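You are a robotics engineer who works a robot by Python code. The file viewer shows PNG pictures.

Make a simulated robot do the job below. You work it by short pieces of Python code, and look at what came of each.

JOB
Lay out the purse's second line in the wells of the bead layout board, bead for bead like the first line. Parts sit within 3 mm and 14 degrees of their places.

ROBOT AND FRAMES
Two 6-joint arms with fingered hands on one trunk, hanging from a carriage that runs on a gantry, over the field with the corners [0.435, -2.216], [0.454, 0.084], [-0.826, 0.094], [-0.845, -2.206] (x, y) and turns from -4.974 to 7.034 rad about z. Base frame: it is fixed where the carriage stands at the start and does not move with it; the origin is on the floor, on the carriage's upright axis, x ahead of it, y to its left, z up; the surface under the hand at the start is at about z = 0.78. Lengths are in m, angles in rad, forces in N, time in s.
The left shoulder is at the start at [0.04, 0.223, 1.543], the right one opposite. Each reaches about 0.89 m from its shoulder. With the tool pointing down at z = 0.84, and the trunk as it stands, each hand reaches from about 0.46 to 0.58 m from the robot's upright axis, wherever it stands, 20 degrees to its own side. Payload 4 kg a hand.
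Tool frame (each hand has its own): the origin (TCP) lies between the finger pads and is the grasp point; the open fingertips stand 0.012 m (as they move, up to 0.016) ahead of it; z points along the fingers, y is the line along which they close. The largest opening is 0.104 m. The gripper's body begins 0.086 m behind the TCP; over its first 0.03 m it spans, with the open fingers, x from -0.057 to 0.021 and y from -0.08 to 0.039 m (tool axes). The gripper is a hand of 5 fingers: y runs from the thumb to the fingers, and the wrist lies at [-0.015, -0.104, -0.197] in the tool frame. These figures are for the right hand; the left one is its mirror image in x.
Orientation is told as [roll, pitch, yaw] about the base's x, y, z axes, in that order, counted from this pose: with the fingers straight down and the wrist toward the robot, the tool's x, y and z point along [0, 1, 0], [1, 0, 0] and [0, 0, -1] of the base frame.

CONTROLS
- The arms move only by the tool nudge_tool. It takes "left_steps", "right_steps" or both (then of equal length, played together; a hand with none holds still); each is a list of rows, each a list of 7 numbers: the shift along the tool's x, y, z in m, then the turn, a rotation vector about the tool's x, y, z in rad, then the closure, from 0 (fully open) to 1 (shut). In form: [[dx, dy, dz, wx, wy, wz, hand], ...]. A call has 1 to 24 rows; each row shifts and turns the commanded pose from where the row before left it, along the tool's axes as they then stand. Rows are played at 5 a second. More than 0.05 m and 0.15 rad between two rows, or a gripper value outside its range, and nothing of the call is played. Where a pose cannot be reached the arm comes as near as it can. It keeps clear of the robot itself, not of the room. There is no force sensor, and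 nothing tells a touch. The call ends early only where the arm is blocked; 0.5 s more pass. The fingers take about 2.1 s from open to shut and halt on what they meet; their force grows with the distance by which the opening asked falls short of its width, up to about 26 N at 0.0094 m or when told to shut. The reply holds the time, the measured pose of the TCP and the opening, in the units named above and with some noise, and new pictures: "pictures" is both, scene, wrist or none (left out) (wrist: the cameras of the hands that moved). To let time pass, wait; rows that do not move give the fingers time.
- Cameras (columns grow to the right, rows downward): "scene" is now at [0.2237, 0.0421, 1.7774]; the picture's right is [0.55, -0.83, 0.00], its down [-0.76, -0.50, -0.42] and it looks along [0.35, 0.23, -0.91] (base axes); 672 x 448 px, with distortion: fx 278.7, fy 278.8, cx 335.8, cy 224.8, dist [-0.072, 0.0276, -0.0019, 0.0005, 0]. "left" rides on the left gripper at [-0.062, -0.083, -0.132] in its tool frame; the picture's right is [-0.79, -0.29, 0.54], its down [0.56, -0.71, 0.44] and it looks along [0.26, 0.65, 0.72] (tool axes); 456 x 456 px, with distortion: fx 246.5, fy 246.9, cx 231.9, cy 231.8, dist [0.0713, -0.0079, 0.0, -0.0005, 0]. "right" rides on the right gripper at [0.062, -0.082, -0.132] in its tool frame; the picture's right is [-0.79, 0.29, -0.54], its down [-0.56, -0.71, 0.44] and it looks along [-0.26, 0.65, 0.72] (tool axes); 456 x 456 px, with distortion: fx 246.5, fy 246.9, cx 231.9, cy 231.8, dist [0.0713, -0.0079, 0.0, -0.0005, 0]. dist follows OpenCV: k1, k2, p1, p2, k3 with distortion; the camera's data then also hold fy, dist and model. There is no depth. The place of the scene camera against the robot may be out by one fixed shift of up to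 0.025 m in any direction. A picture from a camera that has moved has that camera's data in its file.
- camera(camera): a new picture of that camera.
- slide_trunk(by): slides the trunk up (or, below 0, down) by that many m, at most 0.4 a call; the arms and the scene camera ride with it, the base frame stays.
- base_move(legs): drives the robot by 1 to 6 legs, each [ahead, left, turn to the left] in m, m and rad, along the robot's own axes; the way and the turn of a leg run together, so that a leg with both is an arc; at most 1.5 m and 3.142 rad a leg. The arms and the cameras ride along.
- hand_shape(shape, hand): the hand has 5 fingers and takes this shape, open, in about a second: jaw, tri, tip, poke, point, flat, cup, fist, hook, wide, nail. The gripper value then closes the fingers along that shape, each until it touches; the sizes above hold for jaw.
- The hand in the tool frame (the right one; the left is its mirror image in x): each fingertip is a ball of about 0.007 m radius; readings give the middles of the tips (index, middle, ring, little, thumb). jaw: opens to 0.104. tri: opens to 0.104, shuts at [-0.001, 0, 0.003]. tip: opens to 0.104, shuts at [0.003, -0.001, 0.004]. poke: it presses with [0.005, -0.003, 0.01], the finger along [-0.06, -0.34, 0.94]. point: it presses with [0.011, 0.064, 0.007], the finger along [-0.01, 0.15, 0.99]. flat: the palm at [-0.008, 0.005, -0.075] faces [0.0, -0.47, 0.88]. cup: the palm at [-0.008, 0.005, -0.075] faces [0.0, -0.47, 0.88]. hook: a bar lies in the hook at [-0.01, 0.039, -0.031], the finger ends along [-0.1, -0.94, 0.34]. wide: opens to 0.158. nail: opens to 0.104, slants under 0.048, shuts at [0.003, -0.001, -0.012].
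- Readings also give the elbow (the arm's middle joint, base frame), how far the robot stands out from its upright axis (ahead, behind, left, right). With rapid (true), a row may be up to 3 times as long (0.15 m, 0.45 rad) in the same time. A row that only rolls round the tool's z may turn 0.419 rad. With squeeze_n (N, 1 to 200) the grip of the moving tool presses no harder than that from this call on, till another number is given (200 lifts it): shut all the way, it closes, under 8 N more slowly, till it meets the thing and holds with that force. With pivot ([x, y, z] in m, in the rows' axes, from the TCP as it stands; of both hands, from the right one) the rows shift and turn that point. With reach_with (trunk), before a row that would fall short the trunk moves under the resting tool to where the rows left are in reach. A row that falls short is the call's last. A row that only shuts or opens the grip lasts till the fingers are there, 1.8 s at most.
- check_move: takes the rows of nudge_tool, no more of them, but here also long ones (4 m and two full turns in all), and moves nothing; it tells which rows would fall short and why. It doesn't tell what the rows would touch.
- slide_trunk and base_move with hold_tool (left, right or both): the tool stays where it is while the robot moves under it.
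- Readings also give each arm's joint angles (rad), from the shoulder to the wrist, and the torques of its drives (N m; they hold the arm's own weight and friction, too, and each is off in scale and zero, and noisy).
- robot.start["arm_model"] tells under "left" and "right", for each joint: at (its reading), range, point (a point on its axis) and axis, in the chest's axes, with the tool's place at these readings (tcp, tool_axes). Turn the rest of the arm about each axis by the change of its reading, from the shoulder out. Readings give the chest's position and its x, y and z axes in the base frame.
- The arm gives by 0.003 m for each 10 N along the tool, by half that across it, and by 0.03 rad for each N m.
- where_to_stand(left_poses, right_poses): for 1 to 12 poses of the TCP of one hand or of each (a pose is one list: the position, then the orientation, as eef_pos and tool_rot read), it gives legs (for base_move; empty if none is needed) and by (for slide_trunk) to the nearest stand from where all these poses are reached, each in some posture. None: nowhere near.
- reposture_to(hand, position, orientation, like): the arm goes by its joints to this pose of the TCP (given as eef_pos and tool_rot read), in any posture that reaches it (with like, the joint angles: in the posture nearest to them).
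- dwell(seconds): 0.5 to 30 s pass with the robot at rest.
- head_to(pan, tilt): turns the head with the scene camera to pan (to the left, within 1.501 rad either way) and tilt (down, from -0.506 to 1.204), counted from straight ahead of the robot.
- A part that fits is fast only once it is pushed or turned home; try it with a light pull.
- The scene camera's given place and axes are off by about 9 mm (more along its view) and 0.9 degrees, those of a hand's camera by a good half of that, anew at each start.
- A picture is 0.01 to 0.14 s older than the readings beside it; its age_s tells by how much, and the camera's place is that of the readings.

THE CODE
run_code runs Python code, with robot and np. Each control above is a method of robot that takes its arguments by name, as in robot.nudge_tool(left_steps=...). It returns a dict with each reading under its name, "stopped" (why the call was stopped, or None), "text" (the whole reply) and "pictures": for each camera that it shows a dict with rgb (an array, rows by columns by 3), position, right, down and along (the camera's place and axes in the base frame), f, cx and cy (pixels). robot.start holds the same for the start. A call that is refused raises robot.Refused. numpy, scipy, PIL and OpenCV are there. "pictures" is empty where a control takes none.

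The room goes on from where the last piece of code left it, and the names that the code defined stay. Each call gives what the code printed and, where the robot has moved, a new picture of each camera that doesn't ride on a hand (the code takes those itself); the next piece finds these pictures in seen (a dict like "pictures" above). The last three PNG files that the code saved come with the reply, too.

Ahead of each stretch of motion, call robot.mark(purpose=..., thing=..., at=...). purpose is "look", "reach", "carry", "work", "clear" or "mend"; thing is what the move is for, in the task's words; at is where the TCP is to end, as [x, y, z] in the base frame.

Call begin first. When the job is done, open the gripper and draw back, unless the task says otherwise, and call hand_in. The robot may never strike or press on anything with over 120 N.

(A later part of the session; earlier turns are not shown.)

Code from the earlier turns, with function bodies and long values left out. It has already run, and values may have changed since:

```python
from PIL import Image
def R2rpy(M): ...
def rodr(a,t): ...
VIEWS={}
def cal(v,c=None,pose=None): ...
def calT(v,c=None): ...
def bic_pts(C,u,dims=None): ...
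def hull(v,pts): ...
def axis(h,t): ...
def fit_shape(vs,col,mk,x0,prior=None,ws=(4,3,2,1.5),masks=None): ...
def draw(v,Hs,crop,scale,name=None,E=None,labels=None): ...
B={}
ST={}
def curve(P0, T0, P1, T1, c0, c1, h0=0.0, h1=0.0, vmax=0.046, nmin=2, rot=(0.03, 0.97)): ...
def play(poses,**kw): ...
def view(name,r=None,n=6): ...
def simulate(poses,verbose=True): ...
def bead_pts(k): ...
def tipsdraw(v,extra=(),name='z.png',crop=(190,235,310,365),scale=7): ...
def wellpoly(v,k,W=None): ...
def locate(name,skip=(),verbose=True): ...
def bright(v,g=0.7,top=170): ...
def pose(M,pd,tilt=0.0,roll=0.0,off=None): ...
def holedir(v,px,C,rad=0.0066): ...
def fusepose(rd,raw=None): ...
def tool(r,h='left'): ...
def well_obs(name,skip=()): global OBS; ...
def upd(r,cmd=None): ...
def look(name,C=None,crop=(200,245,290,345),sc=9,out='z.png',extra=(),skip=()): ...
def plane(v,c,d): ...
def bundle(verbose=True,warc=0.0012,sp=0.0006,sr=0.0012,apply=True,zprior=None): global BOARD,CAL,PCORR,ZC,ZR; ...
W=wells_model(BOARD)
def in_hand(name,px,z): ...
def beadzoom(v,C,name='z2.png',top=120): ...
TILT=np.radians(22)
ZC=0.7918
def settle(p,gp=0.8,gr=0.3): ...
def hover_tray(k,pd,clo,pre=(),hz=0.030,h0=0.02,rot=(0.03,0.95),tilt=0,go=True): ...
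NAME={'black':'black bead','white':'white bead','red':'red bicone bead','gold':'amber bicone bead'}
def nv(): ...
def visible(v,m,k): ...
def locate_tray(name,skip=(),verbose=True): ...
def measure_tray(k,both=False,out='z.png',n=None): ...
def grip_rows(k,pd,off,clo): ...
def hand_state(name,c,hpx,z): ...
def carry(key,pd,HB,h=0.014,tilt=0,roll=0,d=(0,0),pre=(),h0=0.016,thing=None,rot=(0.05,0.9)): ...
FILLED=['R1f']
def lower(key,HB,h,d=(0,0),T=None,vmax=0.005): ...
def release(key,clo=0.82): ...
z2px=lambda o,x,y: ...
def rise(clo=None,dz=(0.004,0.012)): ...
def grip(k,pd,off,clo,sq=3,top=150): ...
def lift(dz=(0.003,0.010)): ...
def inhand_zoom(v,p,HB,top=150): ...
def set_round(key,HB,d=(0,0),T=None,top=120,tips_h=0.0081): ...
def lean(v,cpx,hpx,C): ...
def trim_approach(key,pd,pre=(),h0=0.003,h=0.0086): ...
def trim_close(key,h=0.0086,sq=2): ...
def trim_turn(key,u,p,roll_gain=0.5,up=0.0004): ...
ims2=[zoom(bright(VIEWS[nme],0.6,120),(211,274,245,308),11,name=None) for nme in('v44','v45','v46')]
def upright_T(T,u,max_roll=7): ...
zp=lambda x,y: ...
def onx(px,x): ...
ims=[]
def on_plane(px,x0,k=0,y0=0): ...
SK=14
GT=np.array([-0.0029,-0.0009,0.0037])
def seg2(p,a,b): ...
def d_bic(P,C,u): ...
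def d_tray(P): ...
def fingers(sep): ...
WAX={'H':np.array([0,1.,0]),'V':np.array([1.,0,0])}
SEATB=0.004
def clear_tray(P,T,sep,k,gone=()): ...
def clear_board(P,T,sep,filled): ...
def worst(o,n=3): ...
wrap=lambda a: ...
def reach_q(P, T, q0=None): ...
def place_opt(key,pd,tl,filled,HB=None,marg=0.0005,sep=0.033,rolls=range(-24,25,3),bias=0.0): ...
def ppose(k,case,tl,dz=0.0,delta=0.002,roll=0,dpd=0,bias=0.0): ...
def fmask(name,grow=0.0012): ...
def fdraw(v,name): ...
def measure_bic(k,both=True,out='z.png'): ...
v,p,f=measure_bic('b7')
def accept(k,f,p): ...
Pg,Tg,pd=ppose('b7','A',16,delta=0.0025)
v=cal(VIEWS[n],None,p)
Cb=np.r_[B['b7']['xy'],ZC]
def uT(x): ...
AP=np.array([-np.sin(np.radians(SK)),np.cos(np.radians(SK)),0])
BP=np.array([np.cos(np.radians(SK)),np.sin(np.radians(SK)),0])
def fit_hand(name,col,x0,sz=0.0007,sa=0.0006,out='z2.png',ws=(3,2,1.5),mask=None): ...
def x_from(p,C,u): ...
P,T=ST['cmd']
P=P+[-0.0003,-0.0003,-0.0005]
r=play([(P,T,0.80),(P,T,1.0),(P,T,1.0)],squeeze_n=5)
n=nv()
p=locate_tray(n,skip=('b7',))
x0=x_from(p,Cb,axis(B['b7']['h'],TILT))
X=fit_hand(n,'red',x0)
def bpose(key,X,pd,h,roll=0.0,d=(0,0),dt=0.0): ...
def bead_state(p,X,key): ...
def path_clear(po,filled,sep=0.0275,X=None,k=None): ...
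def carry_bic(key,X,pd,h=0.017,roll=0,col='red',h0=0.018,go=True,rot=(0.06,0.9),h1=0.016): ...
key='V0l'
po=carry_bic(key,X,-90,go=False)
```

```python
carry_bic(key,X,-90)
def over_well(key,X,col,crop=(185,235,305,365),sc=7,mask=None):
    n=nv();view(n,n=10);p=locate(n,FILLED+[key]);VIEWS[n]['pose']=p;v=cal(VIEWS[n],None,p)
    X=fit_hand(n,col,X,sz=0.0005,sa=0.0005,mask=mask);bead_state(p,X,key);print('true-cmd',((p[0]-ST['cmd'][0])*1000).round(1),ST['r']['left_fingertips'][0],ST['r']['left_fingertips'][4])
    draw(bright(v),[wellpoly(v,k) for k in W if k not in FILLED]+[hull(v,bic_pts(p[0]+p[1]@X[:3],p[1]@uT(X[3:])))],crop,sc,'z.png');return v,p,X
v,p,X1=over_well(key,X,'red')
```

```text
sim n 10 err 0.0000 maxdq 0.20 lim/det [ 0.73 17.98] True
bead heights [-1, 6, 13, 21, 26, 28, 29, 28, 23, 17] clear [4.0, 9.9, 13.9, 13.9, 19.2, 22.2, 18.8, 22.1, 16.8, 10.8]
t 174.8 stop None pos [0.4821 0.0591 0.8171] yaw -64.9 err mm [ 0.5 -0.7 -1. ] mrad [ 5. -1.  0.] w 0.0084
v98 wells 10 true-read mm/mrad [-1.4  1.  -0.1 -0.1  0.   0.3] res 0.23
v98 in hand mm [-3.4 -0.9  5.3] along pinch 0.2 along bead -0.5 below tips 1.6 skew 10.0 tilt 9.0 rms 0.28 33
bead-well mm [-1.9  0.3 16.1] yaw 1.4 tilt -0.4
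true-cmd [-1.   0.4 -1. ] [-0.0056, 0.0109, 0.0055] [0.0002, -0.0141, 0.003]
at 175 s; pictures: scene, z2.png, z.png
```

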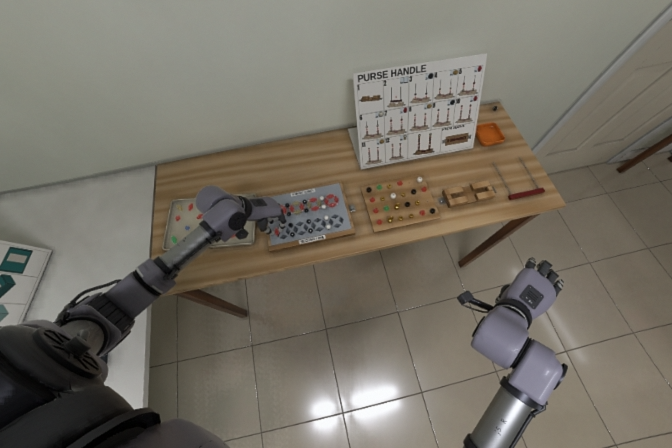

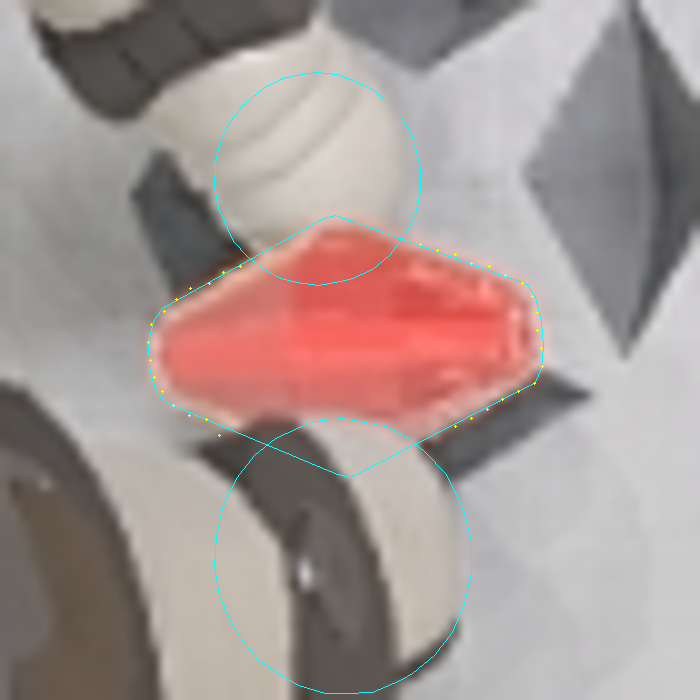

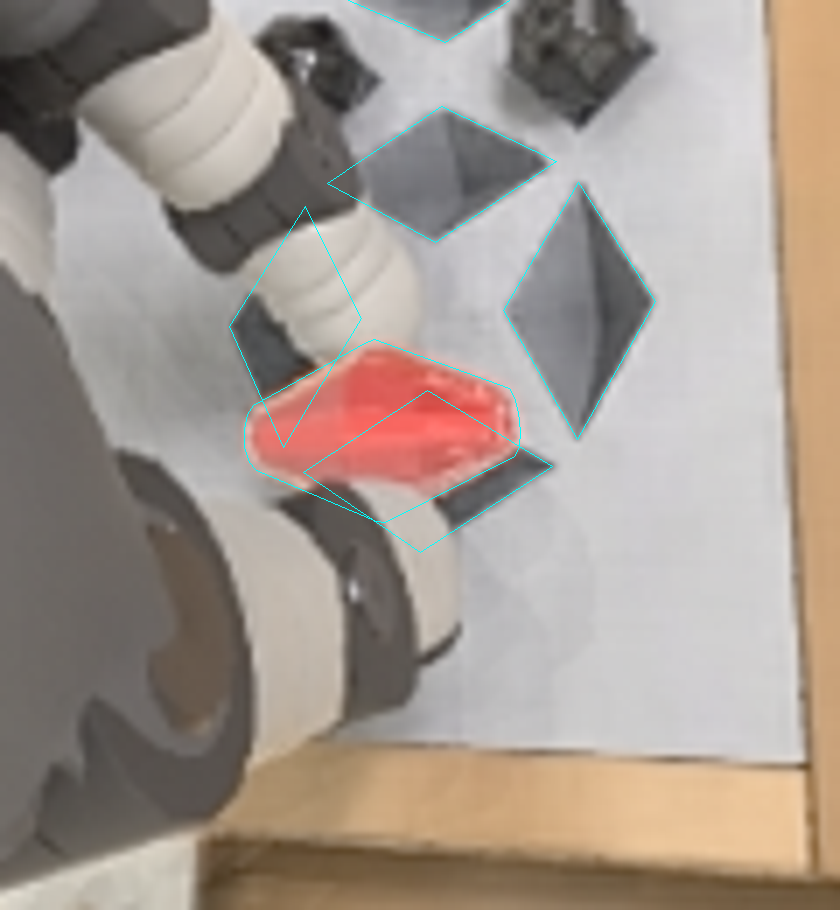

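```python
def best_place(key,X,pd,marg=0.0006,rolls=range(-24,25,2),sep=0.0325,bias=0.0,hmin=0.0055):
    best=None;a=np.array([np.cos(np.radians(pd)),np.sin(np.radians(pd))])
    for ro in rolls:
        for h in np.arange(hmin,0.016,0.00025):
            P,T=bpose(key,X,pd,h,ro,a*bias);o=clear_board(P,T,sep,FILLED)
            if min(o.values())>=marg and min(clear_board(P,T,0.0265,FILLED).values())>=marg:
                c=h+abs(ro)*0.00005
                if best is None or c<best[0]: best=(c,float(h),ro,[(k,float(x)) for k,x in worst(o)])
                break
    print('release height %.4f roll %d'%best[1:3],best[3]);return best[1],best[2]
def lower_bic(key,X,pd,h,roll,p,d=(0,0)):
    settle(p,0.8);Pp,Tp=bpose(key,X,pd,h,roll,d)
    po=curve(*ST['cmd'],Pp,Tp,1,1,h1=0.004,vmax=0.005,rot=(0,0.7),nmin=3);assert simulate(po,False)
    print('clear',path_clear(po,FILLED));play(po)
    n=nv();view(n);p=locate(n,FILLED+[key]);VIEWS[n]['pose']=p;c,_,_=bead_state(p,X,key);return p,c-[d[0],d[1],h]
def placed(key,col,crop=(195,245,295,345),sc=8,mask=None,n=None):
    if n is None: n=nv();view(n,n=10)
    p=locate(n,FILLED);VIEWS[n]['pose']=p;v=cal(VIEWS[n],None,p);m=fmask(n,0.0009);h0=np.pi/2 if key[0]=='H' else 0;C=W[key]+[0,0,SEATB]
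    if mask is not None: m=m|mask
    f=fit_shape([v],col,lambda x:bic_pts(x[:3],axis(x[3],x[4])),[*C,h0,0],prior=lambda x:np.array([(x[2]-C[2])/0.0004,x[4]/0.1]),ws=(4,3,2,1.5),masks=[m]);x=f[0]
    print(n,key,'off mm',((x[:3]-C)*1000).round(1),'yaw %.1f tilt %.1f'%(np.degrees(x[3]-h0),np.degrees(x[4])),'rms',round(f[1],2),f[2])
    draw(bright(v),[hull(v,bic_pts(C,WAX[key[0]]))]+[wellpoly(v,k) for k in W if k not in FILLED],crop,sc,'z.png',E=f[3][0]);return v,p,x
X=X1;h,ro=best_place(key,X,-90)
p,e=lower_bic(key,X,-90,h,ro,p)
if np.linalg.norm(e[:2])<0.0011:
    release(key,0.82);v,p,x=placed(key,'red')
```

```text
release height 0.0068 roll -2 [('board', 0.8), ('R0f', 14.6), ('FH0n', 20.0)]
clear [7.5, 3.4, 0.7]
t 175.7 stop None pos [0.4845 0.0593 0.8083] yaw -66.3 err mm [ 2.  -0.7  0.6] mrad [-2.  0. -1.] w 0.0084
v99 wells 9 true-read mm/mrad [-1.7  0.3  0.  -0.1  0.   0.4] res 0.21
bead-well mm [ 0.3 -0.3  7.4] yaw -0.0 tilt -0.0
t 177.2 stop None pos [0.484  0.0601 0.8078] yaw -66.3 err mm [1.5 0.2 0.1] mrad [ 0.  2. -0.] w 0.0203
v100 wells 8 true-read mm/mrad [-0.9  0.5  0.9 -0.5 -0.   0.4] res 0.35
v100 V0l off mm [0.3 0.2 0.1] yaw 0.3 tilt 5.7 rms 0.49 46
at 177 s; pictures: scene, z.png
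```

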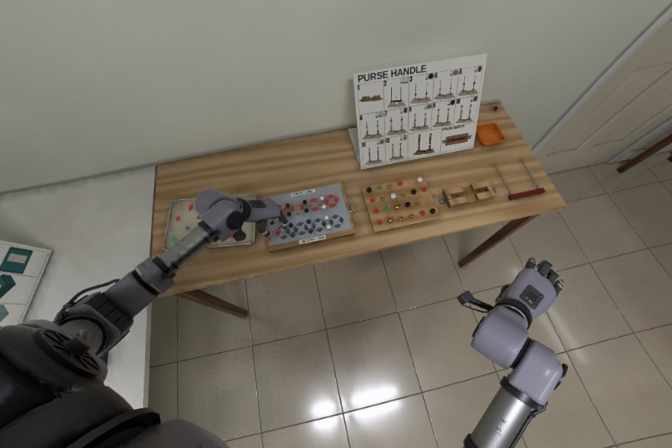

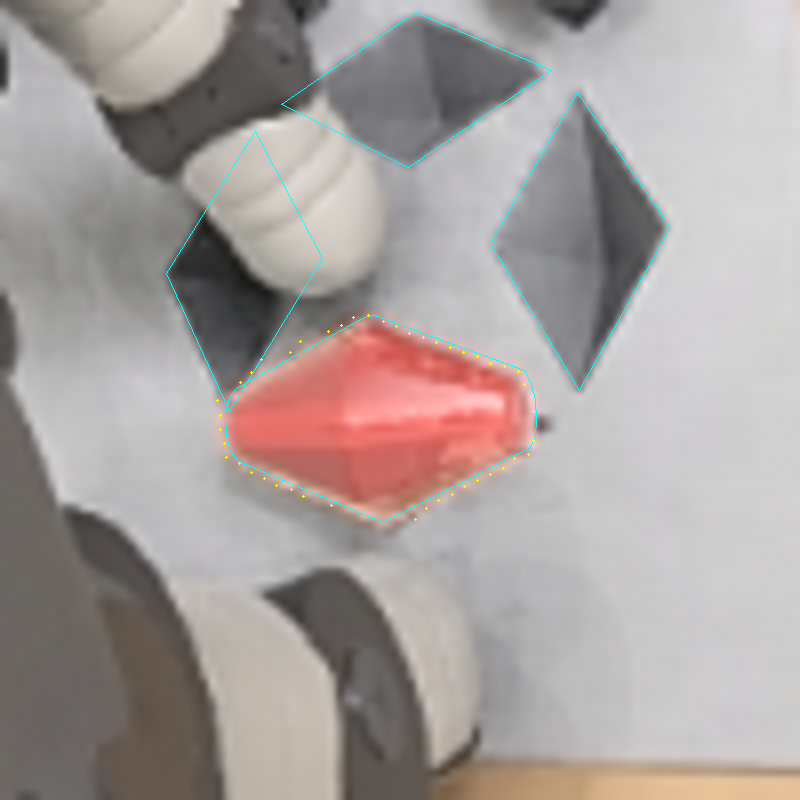

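```python
print(ST['r']['left_fingertips'],ST['r']['left_width'])
r=robot.camera(camera='left');print(r['clock'],r.get('left_fingertips'),r.get('left_width'))
n=nv();view(n)
ims=[]
for k in ['v95','v96','v99','v100',n]:
    ims.append(draw(bright(VIEWS[k]),fdraw(None,k),(205,250,275,345),4,None))
ims2=[]
for k in ['v10','v11','v14','v15','v19']:
    ims2.append(draw(bright(VIEWS[k]),fdraw(None,k),(205,250,275,345),4,None));print(k,VIEWS[k]['rd']['left_width'],VIEWS[k]['rd']['left_fingertips'][4])
Image.fromarray(np.vstack([np.hstack(ims),np.hstack(ims2)])).save('z.png')
```

```text
[[-0.0074, 0.0159, 0.0044], [0.0097, -0.004, -0.0485], [0.0252, -0.0073, -0.0568], [0.0425, -0.0096, -0.0625], [-0.0001, -0.0184, 0.0027]] 0.0203
Traceback (most recent call last):
  File "code156", line 2, in <module>
    r=robot.camera(camera='left');print(r['clock'],r.get('left_fingertips'),r.get('left_width'))
                                        ~^^^^^^^^^
KeyError: 'clock'
at 177 s; pictures: none, as the robot has not moved
```

```python
n=nv();view(n)
ims=[]
for k in ['v95','v96','v99','v100',n]:
    ims.append(draw(bright(VIEWS[k]),fdraw(None,k),(205,250,275,345),4,None))
ims2=[]
for k in ['v10','v11','v14','v15','v19']:
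    ims2.append(draw(bright(VIEWS[k]),fdraw(None,k),(205,250,275,345),4,None));print(k,VIEWS[k]['rd']['left_width'],VIEWS[k]['rd']['left_fingertips'][4])
Image.fromarray(np.vstack([np.hstack(ims),np.hstack(ims2)])).save('z.png')
```

```text
v10 0.0224 [-0.0012, -0.0163, 0.0024]
v11 0.0204 [-0.0007, -0.0189, 0.0036]
v14 0.0217 [0.0004, -0.0197, 0.0024]
v15 0.0199 [-0.0002, -0.0165, 0.0034]
v19 0.0191 [0.0001, -0.0164, 0.0032]
at 177 s; pictures: z.png
```

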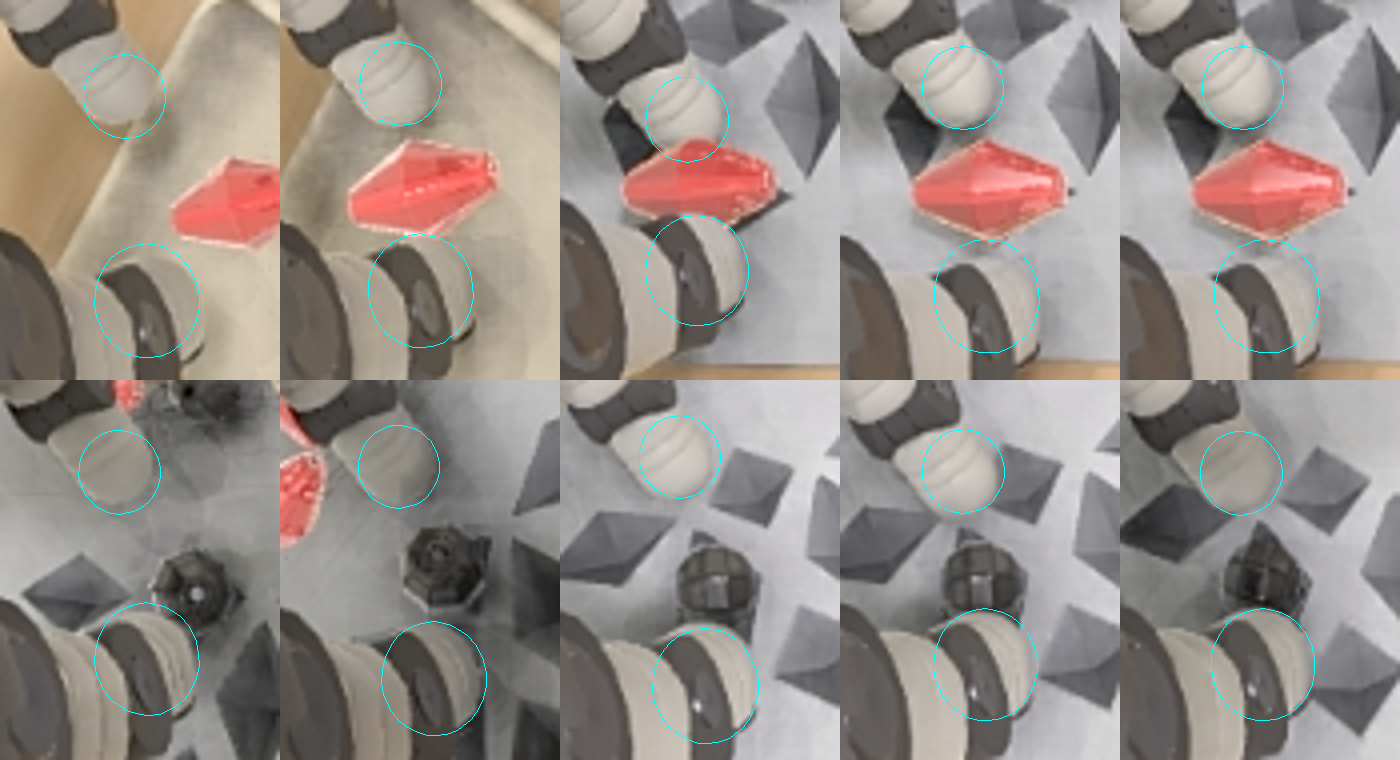

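```python
def fingers(sep):
    yi,yt=(sep/2-0.0012,-sep/2-0.0012) if np.isscalar(sep) else sep
    I=np.array([-0.0063-0.09*(yi-0.0101),yi,0.004]);Tt=np.array([0,yt,0.0033])
    ch=[(I,.0071,I+[-0.0006,0.0066,-0.0146],.0082),(I+[-0.0006,0.0066,-0.0146],.0082,I+[-0.0015,0.015,-0.0367],.0092),(Tt,.0079,Tt+[0,-0.012,-0.0245],.0085),(Tt+[0,-0.012,-0.0245],.011,Tt+[0,-0.025,-0.06],.012),
        (np.array([0.01,0.03,-0.032]),.009,np.array([0.01,0,-0.033]),.0085),(np.array([0.027,0.027,-0.038]),.009,np.array([0.027,-0.003,-0.04]),.0085),(np.array([0.045,0.02,-0.048]),.009,np.array([0.043,-0.005,-0.047]),.0085)]
    w=np.linspace(0,1,7)[:,None]
    return np.vstack([a+(b-a)*w for a,_,b,_ in ch]),np.concatenate([ra+(rb-ra)*w[:,0] for _,ra,_,rb in ch])
OPEN=(0.0165,-0.021)
def best_place(key,X,pd,marg=0.0006,rolls=range(-24,25,2),bias=0.0,hmin=0.0055):
    best=None;a=np.array([np.cos(np.radians(pd)),np.sin(np.radians(pd))])
    for ro in rolls:
        for h in np.arange(hmin,0.017,0.00025):
            P,T=bpose(key,X,pd,h,ro,a*bias);o=clear_board(P,T,OPEN,FILLED)
            if min(o.values())>=marg and all(min(clear_board(P,T,s_,FILLED).values())>=marg for s_ in(0.0255,0.031)):
                c=h+abs(ro)*0.00005
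                if best is None or c<best[0]: best=(c,float(h),ro,[(k,float(x)) for k,x in worst(o)])
                break
    print('release height %.4f roll %d'%best[1:3],best[3]);return best[1],best[2]
def leave(dz=(0.004,0.012),clo=None):
    # back out along the fingers, then up
    P,T=ST['cmd'];u=-T[:,2]*0.5+np.array([0,0,0.5]);u/=u[2];c=ST['c'] if clo is None else clo;return [(P+u*d,T,c) for d in dz]
def go_bic(k,case,tl,clo=0.79,dz=0.024,h0=0.016,go=True,rot=(0.03,0.93),**kw):
    pre=leave();Ph,Th,pd=ppose(k,case,tl,dz=dz,**kw)
    po=pre+curve(pre[-1][0],pre[-1][1],Ph,Th,ST['c'],clo,h0=h0,h1=0.008,rot=rot);po=[(a,b,clo if i>=3 else ST['c']) for i,(a,b,c) in enumerate(po)];ok=simulate(po)
    print('pd %.0f'%pd,'clear',path_clear(po,FILLED,0.036))
    if not go: return po
    assert ok
    robot.mark(purpose='reach',thing=NAME[B[k]['col']]+' in the tray',at=[float(t) for t in Ph-[0,0,dz]])
    return play(po)
settle(p,0.5)
po=go_bic('b16','A',11,clo=0.785,go=False)
```

```text
sim n 6 err 0.0000 maxdq 0.22 lim/det [0.5  9.02] True
pd -79 clear [4.8, 9.3, 13.9, 25.0, 18.4, 16.2]
at 177 s; pictures: none, as the robot has not moved
```

```python
r=go_bic('b16','A',11,clo=0.785);print(r['left_fingertips'][0],r['left_fingertips'][4])
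v,p,f=measure_bic('b16')
```

```text
sim n 6 err 0.0000 maxdq 0.22 lim/det [0.5  9.02] True
pd -79 clear [4.8, 9.3, 13.9, 25.0, 18.4, 16.2]
t 178.9 stop None pos [0.5029 0.1645 0.8208] yaw -65.5 err mm [ 0.1 -0.4 -1.2] mrad [-2. -3. -3.] w 0.0216
[-0.0076, 0.0173, 0.0046] [-0.0001, -0.0198, 0.0025]
no landmarks
v102 b16 shift mm [-0.1  0.5] [(12, 0.26, 49), (189, 0.65, 37), (159, 0.66, 38)] map h 11 true-cmd [ 0.1 -0.4 -1.2]
at 179 s; pictures: scene, z.png
```

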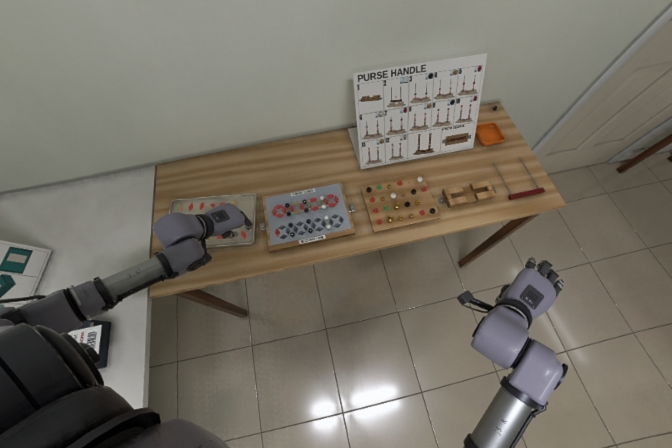

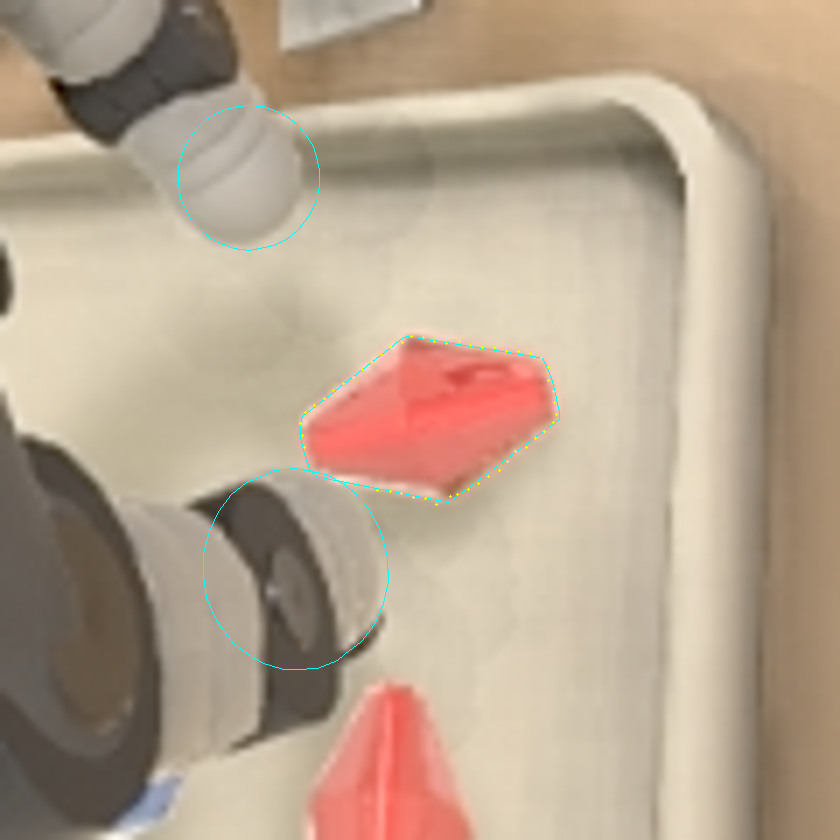

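```python
def grip_bic(k,case,tl,f,p,delta=0.002,sq=5,**kw):
    accept(k,f,p);Pg,Tg,pd=ppose(k,case,tl,delta=delta,**kw);c=ST['c'];print([(a,float(b)) for a,b in worst(clear_tray(Pg,Tg,0.104*(1-c)+0.0147,k))])
    po=curve(*ST['cmd'],Pg,Tg,c,c,h1=0.008,vmax=0.011,rot=(0,0.7));assert simulate(po,False)
    r=play(po+[(Pg,Tg,1.0),(Pg,Tg,1.0)],squeeze_n=sq);print(r['left_fingertips'][0],r['left_fingertips'][4],r['left_joint torques'])
    n=nv();view(n,n=10);p=locate_tray(n,skip=(k,));x0=x_from(p,np.r_[B[k]['xy'],ZC],axis(B[k]['h'],TILT));print('if unmoved',(x0[:3]*1000).round(1),np.degrees(x0[3:]).round(1)-[SK,0])
    x0[:3]-=AP*((x0[:3]-GT)@AP-0.0002);B[k]['done']=True
    return fit_hand(n,B[k]['col'],x0,ws=(4,3,2,1.5))
X=grip_bic('b16','A',11,f,p)
```

```text
[('floor', 0.9), ('rim', 1.8), ('b15', 4.9)]
t 181.3 stop None pos [0.5033 0.1642 0.7985] yaw -64.0 err mm [ 0.6 -1.2  0.6] mrad [-2. -5.  1.] w 0.0079
[-0.0058, 0.0098, 0.0054] [0.0013, -0.0149, 0.0025] [0.54, 10.48, -0.16, 3.77, -0.87, 0.64, 0.09]
no landmarks
if unmoved [-3.  -2.3  6.2] [ 0.1 10.7]
v103 in hand mm [-3.  -1.   6.1] along pinch -0.1 along bead -0.1 below tips 2.4 skew 10.9 tilt 12.2 rms 0.37 33
at 181 s; pictures: scene, z2.png
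```

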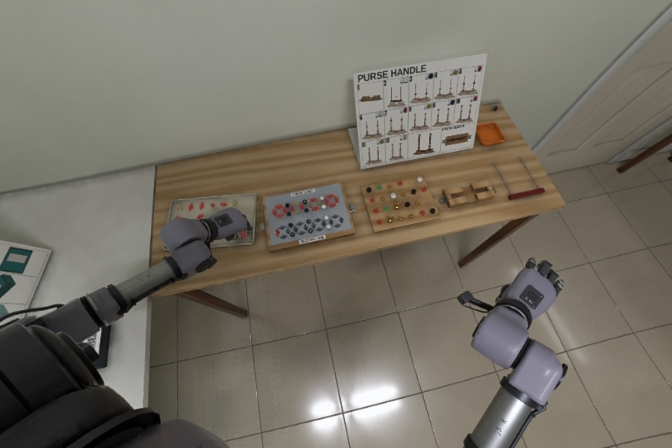

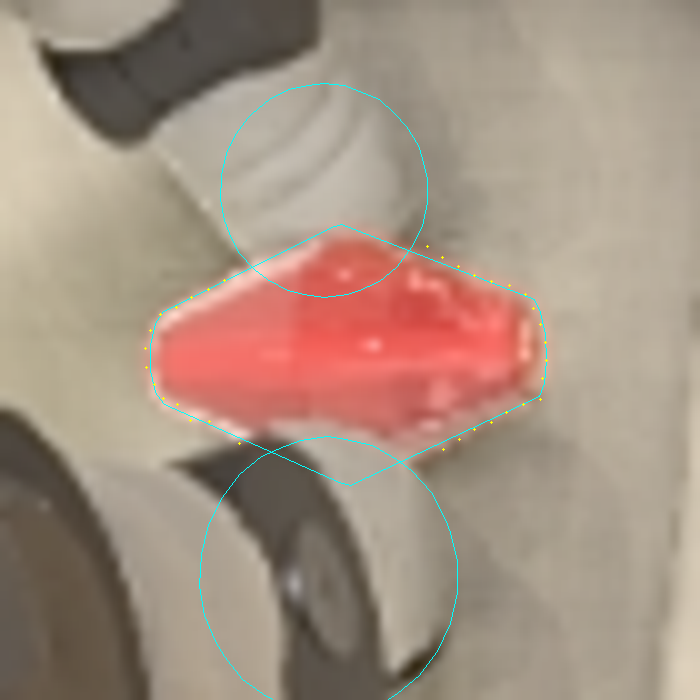

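```python
key='V0r';h,ro=best_place(key,X,-90)
carry_bic(key,X,-90,h=h+0.010,roll=ro)
v,p,X1=over_well(key,X,'red')
```

```text
release height 0.0098 roll 0 [('R0f', 0.7), ('V0l', 1.2), ('board', 3.9)]
sim n 7 err 0.0000 maxdq 0.21 lim/det [ 0.53 10.33] True
bead heights [-2, 5, 16, 26, 31, 29, 20] clear [4.1, 10.2, 11.6, 20.9, 16.2, 13.3, 7.7]
t 183.8 stop None pos [0.4849 0.0277 0.8212] yaw -65.5 err mm [ 2.3  0.3 -0.2] mrad [ 1. -2.  2.] w 0.0078
v104 wells 8 true-read mm/mrad [-1.  -0.   0.6 -0.3  0.   0.4] res 0.27
v104 in hand mm [-3.7 -1.5  6.1] along pinch -0.4 along bead -0.9 below tips 2.4 skew 7.8 tilt 16.3 rms 0.35 31
bead-well mm [ 0.5  0.4 20.4] yaw 3.0 tilt 4.2
true-cmd [1.2 0.2 0.4] [-0.0058, 0.0098, 0.0054] [-0.0003, -0.014, 0.003]
at 184 s; pictures: scene, z2.png, z.png
```

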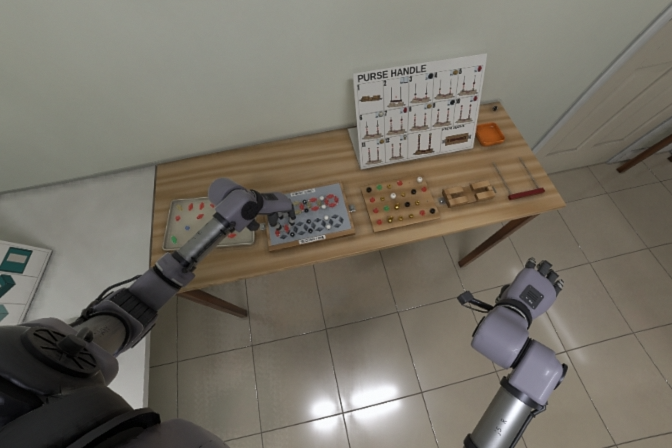

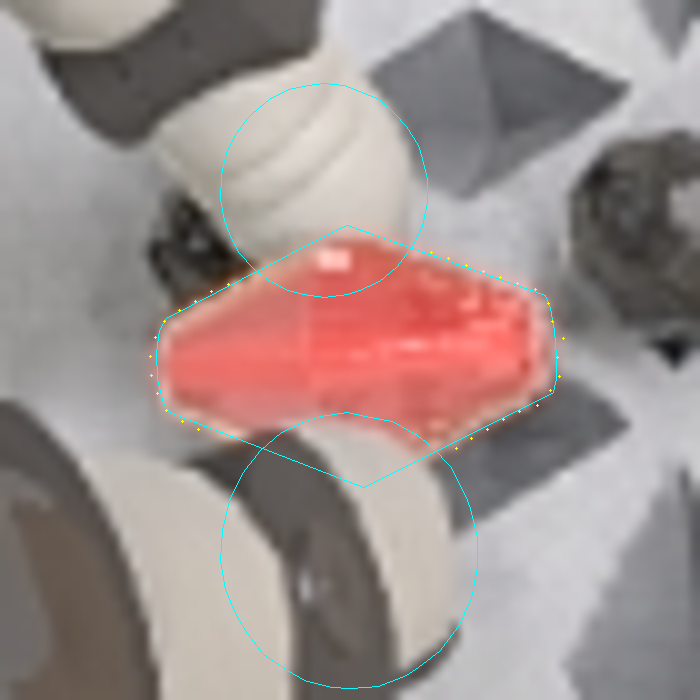

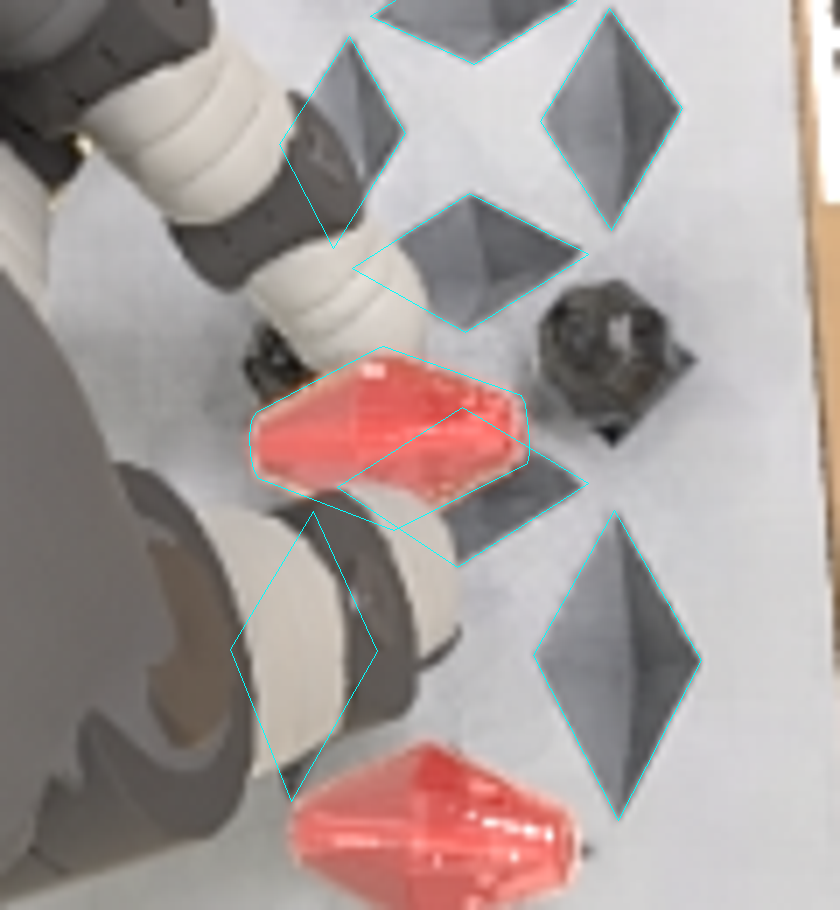

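```python
X=np.r_[X1[:3],(X[3:]+X1[3:])/2];h,ro=best_place(key,X,-90,rolls=range(-4,5,2))
p,e=lower_bic(key,X,-90,h,ro,p)
if np.linalg.norm(e[:2])<0.0012:
    release(key,0.82);print(ST['r']['left_fingertips'][0],ST['r']['left_fingertips'][4]);v,p,x=placed(key,'red',crop=(190,240,310,380),sc=6)
```

```text
release height 0.0105 roll 0 [('R0f', 0.7), ('V0l', 1.0), ('board', 4.4)]
clear [5.3, 2.5, 0.9]
t 184.8 stop None pos [0.4841 0.0279 0.8114] yaw -67.3 err mm [ 0.5  0.7 -0.3] mrad [ 1. -2.  1.] w 0.0078
v105 wells 9 true-read mm/mrad [-1.   0.4  0.4 -0.4  0.   0.4] res 0.33
bead-well mm [-0.5  1.1 10.5] yaw 0.1 tilt 0.1
at 185 s; pictures: scene
```

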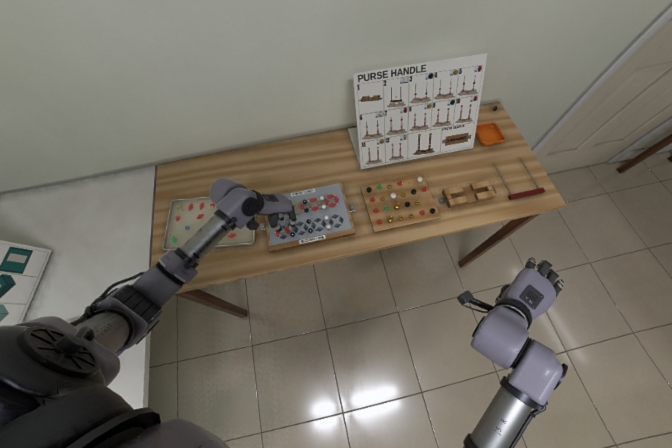

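```python
P,T=ST['cmd'];play([(P+[0,-0.0012,-0.0005],T,1.0)])
release(key,0.82);print(ST['r']['left_fingertips'][0],ST['r']['left_fingertips'][4]);v,p,x=placed(key,'red',crop=(190,240,310,380),sc=6)
```

```text
t 185.2 stop None pos [0.4838 0.027  0.811 ] yaw -67.3 err mm [ 0.3  1.  -0.2] mrad [ 2. -2.  1.] w 0.0078
t 186.7 stop None pos [0.4837 0.0269 0.811 ] yaw -67.3 err mm [ 0.2  0.9 -0.2] mrad [ 2. -2.  1.] w 0.0199
[-0.0073, 0.0151, 0.0038] [0.0, -0.0169, 0.0031]
v106 wells 8 true-read mm/mrad [-0.9  0.4  0.5 -0.4 -0.   0.5] res 0.3
v106 V0r off mm [-0.8 -0.   0.1] yaw 1.1 tilt 3.7 rms 0.44 43
at 187 s; pictures: scene, z.png
```

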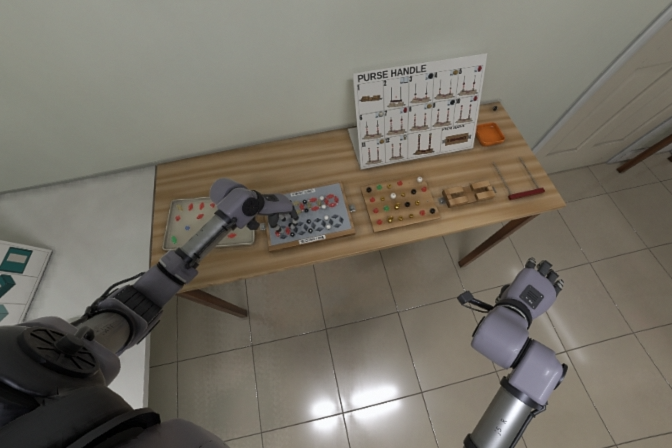

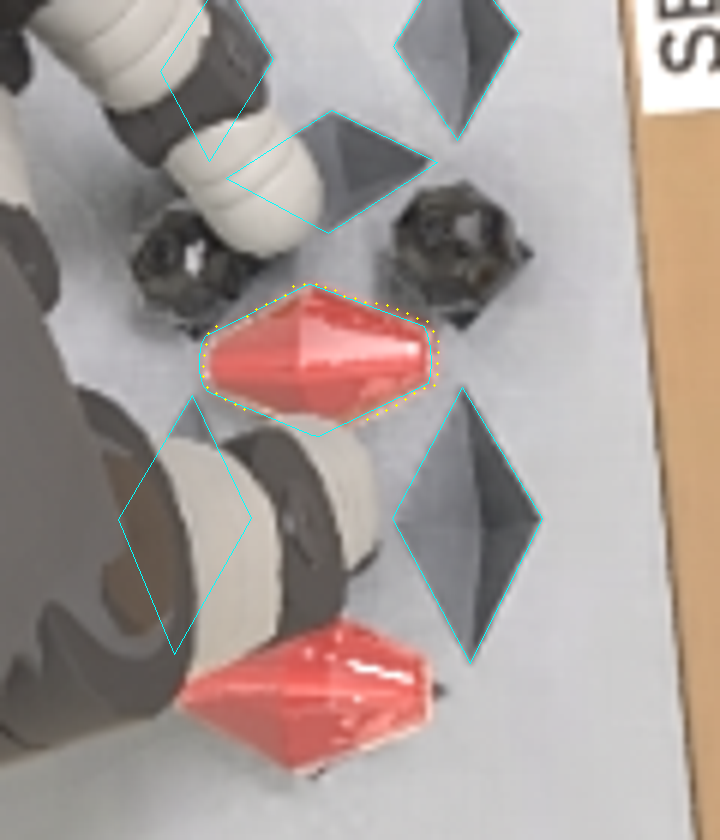

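```python
for tl in (-20,-14,-6,0,8):
    for sk in (10,0):
        Xs=np.r_[GT+[-0.0003,0,0.0024],np.radians(SK+sk),np.radians(tl)];print(tl,sk,end=' ');best_place('V1l',Xs,-90,rolls=range(6,31,3),bias=0.001)
settle(p,0.5)
po=go_bic('b4','B',-8,clo=0.785,go=False)
```

```text
-20 10 release height 0.0108 roll 18 [('V0r', 0.7), ('board', 1.4), ('R0n', 2.9)]
-20 0 release height 0.0113 roll 18 [('board', 0.7), ('V0r', 1.0), ('R0n', 6.3)]
-14 10 release height 0.0105 roll 18 [('board', 0.8), ('V0r', 1.0), ('R0n', 3.2)]
-14 0 release height 0.0113 roll 18 [('board', 0.7), ('V0r', 1.2), ('R0n', 6.6)]
-6 10 release height 0.0105 roll 15 [('V0r', 0.7), ('board', 1.3), ('R0n', 3.2)]
-6 0 release height 0.0113 roll 18 [('board', 0.7), ('V0r', 1.4), ('R0n', 7.0)]
0 10 release height 0.0103 roll 15 [('board', 0.7), ('V0r', 0.9), ('R0n', 3.6)]
0 0 release height 0.0113 roll 18 [('board', 0.7), ('V0r', 1.5), ('R0n', 7.3)]
8 10 release height 0.0105 roll 12 [('V0r', 0.6), ('board', 1.3), ('R0n', 3.9)]
8 0 release height 0.0113 roll 15 [('V0r', 0.6), ('board', 1.5), ('R0n', 7.1)]
sim n 11 err 0.0000 maxdq 0.16 lim/det [ 0.8  15.06] True
pd -75 clear [3.0, 8.6, 12.0, 23.1, 21.8, 30.0, 28.0, 22.0, 19.9, 15.0, 14.8]
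at 187 s; pictures: none, as the robot has not moved
```

```python
r=go_bic('b4','B',-8,clo=0.785);print(r['left_fingertips'][0],r['left_fingertips'][4])
v,p,f=measure_bic('b4')
```

```text
sim n 11 err 0.0000 maxdq 0.16 lim/det [ 0.8  15.06] True
pd -75 clear [3.0, 8.6, 12.0, 23.1, 21.8, 30.0, 28.0, 22.0, 19.9, 15.0, 14.8]
t 189.6 stop None pos [0.6342 0.2583 0.8208] yaw -60.6 err mm [-0.1 -0.1 -0.3] mrad [-2.  0.  1.] w 0.0225
[-0.0067, 0.0187, 0.0038] [-0.0001, -0.0185, 0.0029]
v107 landmarks ['b5', 'b6', 'b9', 'b10', 'b11', 'b12'] true-read [ 0.   1.2 -0.1  0.4 -0.  -2.4] res 0.45
v107 b4 shift mm [-0.1  0.4] [(197, 0.37, 40), (42, 0.56, 39), (42, 0.61, 39)] map h 195 true-cmd [-0.1  1.2 -0.3]
at 190 s; pictures: scene, z.png
```

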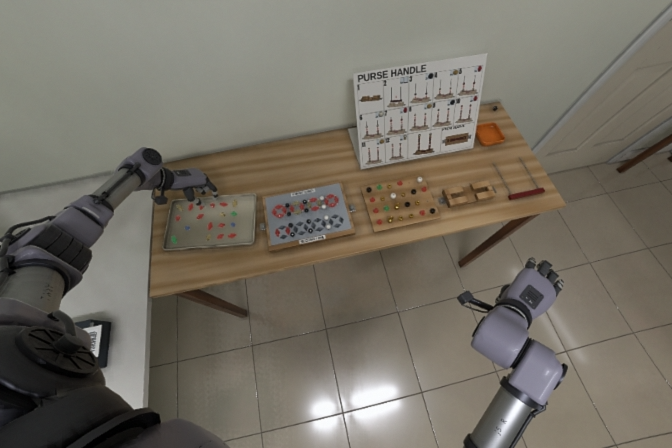

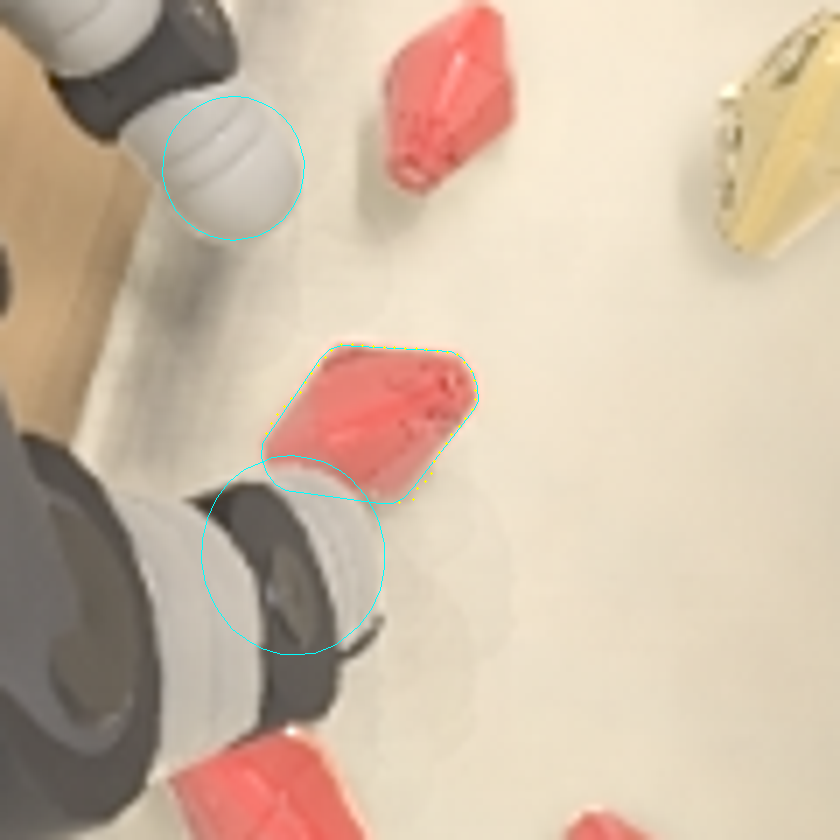

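```python
X=grip_bic('b4','B',-8,f,p)
```

```text
[('floor', 1.3), ('b5', 3.1), ('b3', 5.9)]
t 192.0 stop None pos [0.635  0.258  0.7978] yaw -59.3 err mm [ 0.9 -0.9  0.8] mrad [-1.  0.  2.] w 0.013
[-0.0072, 0.0126, 0.004] [0.0012, -0.0117, 0.0032] [6.5, 18.51, 0.13, 1.85, -0.18, 0.15, 0.15]
v108 landmarks ['b5', 'b6', 'b9', 'b10', 'b11', 'b12'] true-read [-0.4  0.9 -0.4  0.2 -0.  -1.9] res 0.7
if unmoved [-3.2 -1.1  6.1] [  0. -14.]
v108 in hand mm [-2.6  0.9  5.6] along pinch 1.6 along bead 0.7 below tips 1.9 skew 1.9 tilt -12.9 rms 0.24 26
at 192 s; pictures: scene, z2.png
```

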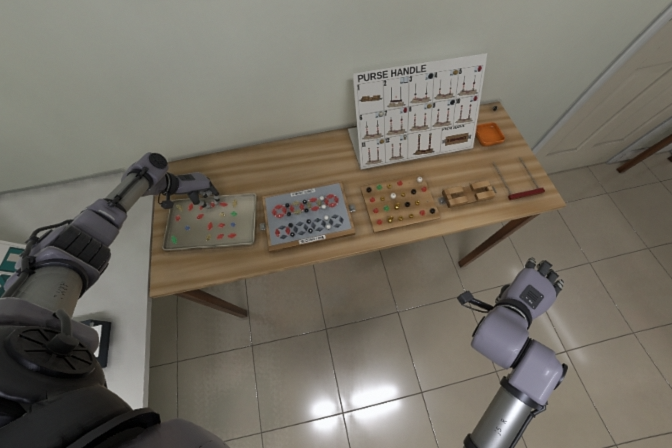

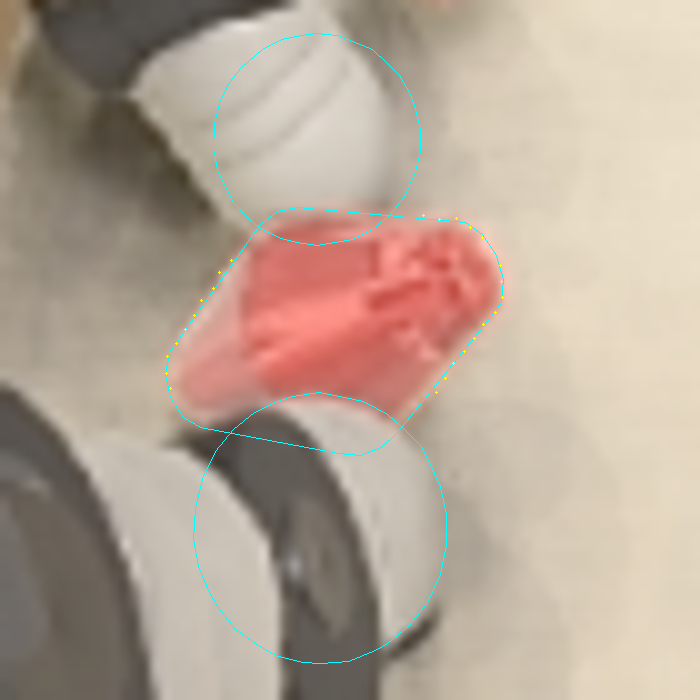

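```python
key='V1l';h,ro=best_place(key,X,-90,rolls=range(8,25,2),bias=0.0008)
carry_bic(key,X,-90,h=h+0.009,roll=ro)
v,p,X1=over_well(key,X,'red')
```

```text
release height 0.0113 roll 18 [('board', 0.7), ('V0r', 0.9), ('R0n', 6.0)]
sim n 11 err 0.0000 maxdq 0.32 lim/det [ 0.59 14.77] True
bead heights [-2, 5, 13, 19, 25, 28, 31, 32, 31, 27, 20] clear [4.4, 7.8, 6.3, 13.0, 18.8, 22.9, 27.2, 15.5, 11.5, 13.3, 8.9]
t 194.6 stop None pos [0.48   0.     0.8227] yaw -73.7 err mm [ 0.8 -2.7 -0.1] mrad [ 2. -0.  5.] w 0.013
v109 wells 7 true-read mm/mrad [-0.2  1.3  0.3 -0.2  0.   0.2] res 0.3
v109 in hand mm [-3.5  0.6  5.6] along pinch 1.6 along bead -0.3 below tips 1.9 skew 2.0 tilt -11.1 rms 0.28 27
bead-well mm [-0.3 -1.3 20.3] yaw -0.3 tilt 1.7
true-cmd [ 0.6 -1.4  0.2] [-0.0072, 0.0126, 0.004] [0.0012, -0.0117, 0.0032]
at 195 s; pictures: scene, z2.png, z.png
```

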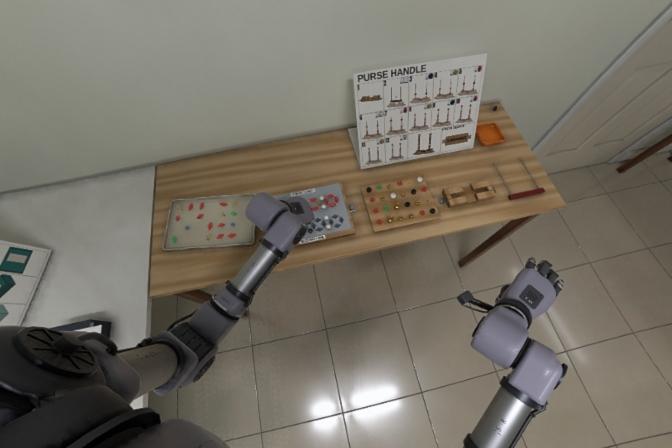

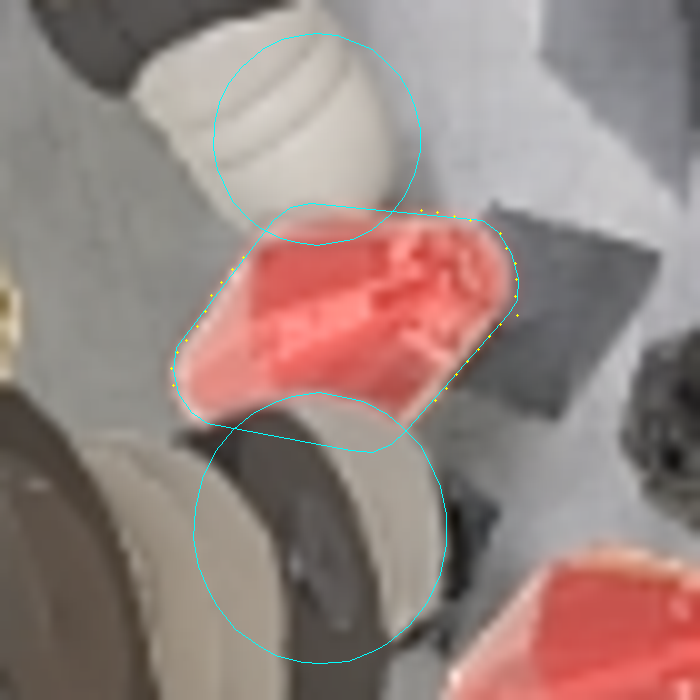

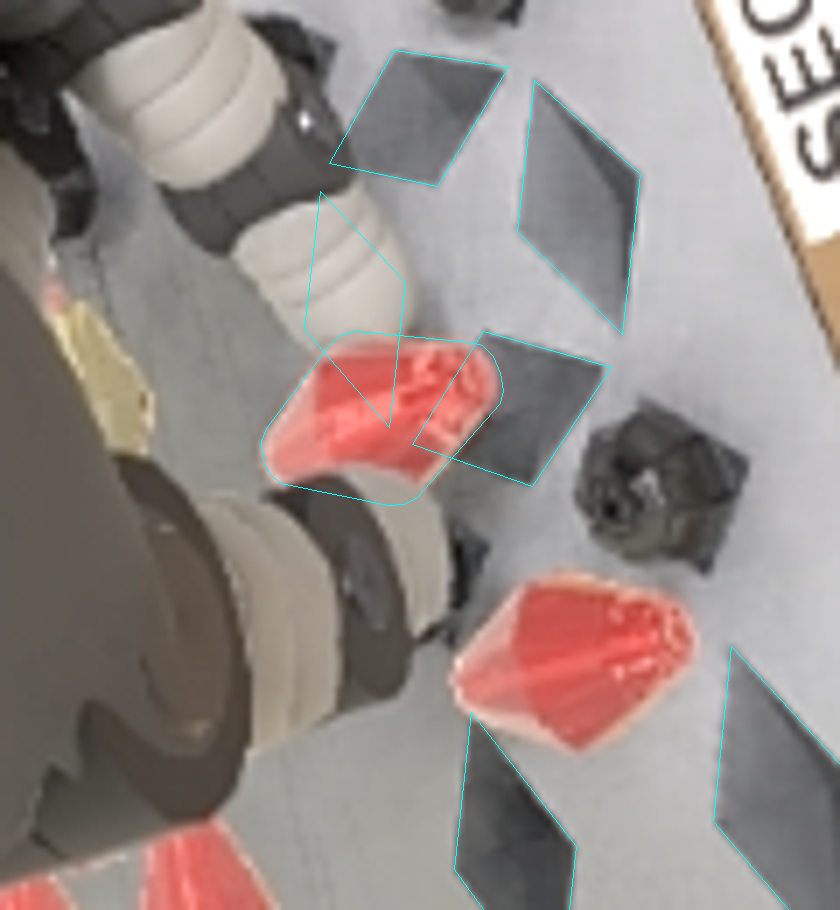

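```python
X=np.r_[X1[:3],(X[3:]+X1[3:])/2];h,ro=best_place(key,X,-90,rolls=range(12,23,2),bias=0.0008,marg=0.0004)
p,e=lower_bic(key,X,-90,h,ro,p,d=(0,-0.0008))
def finish(key,col,e,tol=0.0009,crop=(190,240,310,380),sc=6):
    if np.linalg.norm(e[:2])>tol or e[2]>0.0012:
        P,T=ST['cmd'];play([(P-[e[0],e[1],max(e[2],0)],T,1.0)])
    release(key,0.82);print(ST['r']['left_fingertips'][0],ST['r']['left_fingertips'][4]);return placed(key,col,crop=crop,sc=sc)
if np.linalg.norm(e)<0.0025: v,p,x=finish(key,'red',e)
```

```text
release height 0.0110 roll 18 [('V0r', 0.5), ('board', 0.6), ('R0n', 6.6)]
clear [7.1, 3.4, 1.3]
t 195.8 stop None pos [0.481  0.002  0.8133] yaw -73.8 err mm [ 0.8  0.1 -0.3] mrad [0. 1. 0.] w 0.013
v110 wells 5 true-read mm/mrad [-0.6  0.3  0.   0.   0.1 -0.2] res 0.42
bead-well mm [ 0.2 -0.3 10.7] yaw 0.0 tilt -0.1
t 197.1 stop None pos [0.481  0.002  0.8133] yaw -73.8 err mm [ 0.8  0.1 -0.3] mrad [-0.  1.  0.] w 0.0187
[-0.0082, 0.0155, 0.0032] [0.0012, -0.0152, 0.0027]
v111 wells 5 true-read mm/mrad [-0.7  0.2  0.   0.2  0.1 -0.3] res 0.41
v111 V1l off mm [-0.8  0.1  0.1] yaw -0.6 tilt 2.3 rms 0.34 40
at 197 s; pictures: scene, z.png
```

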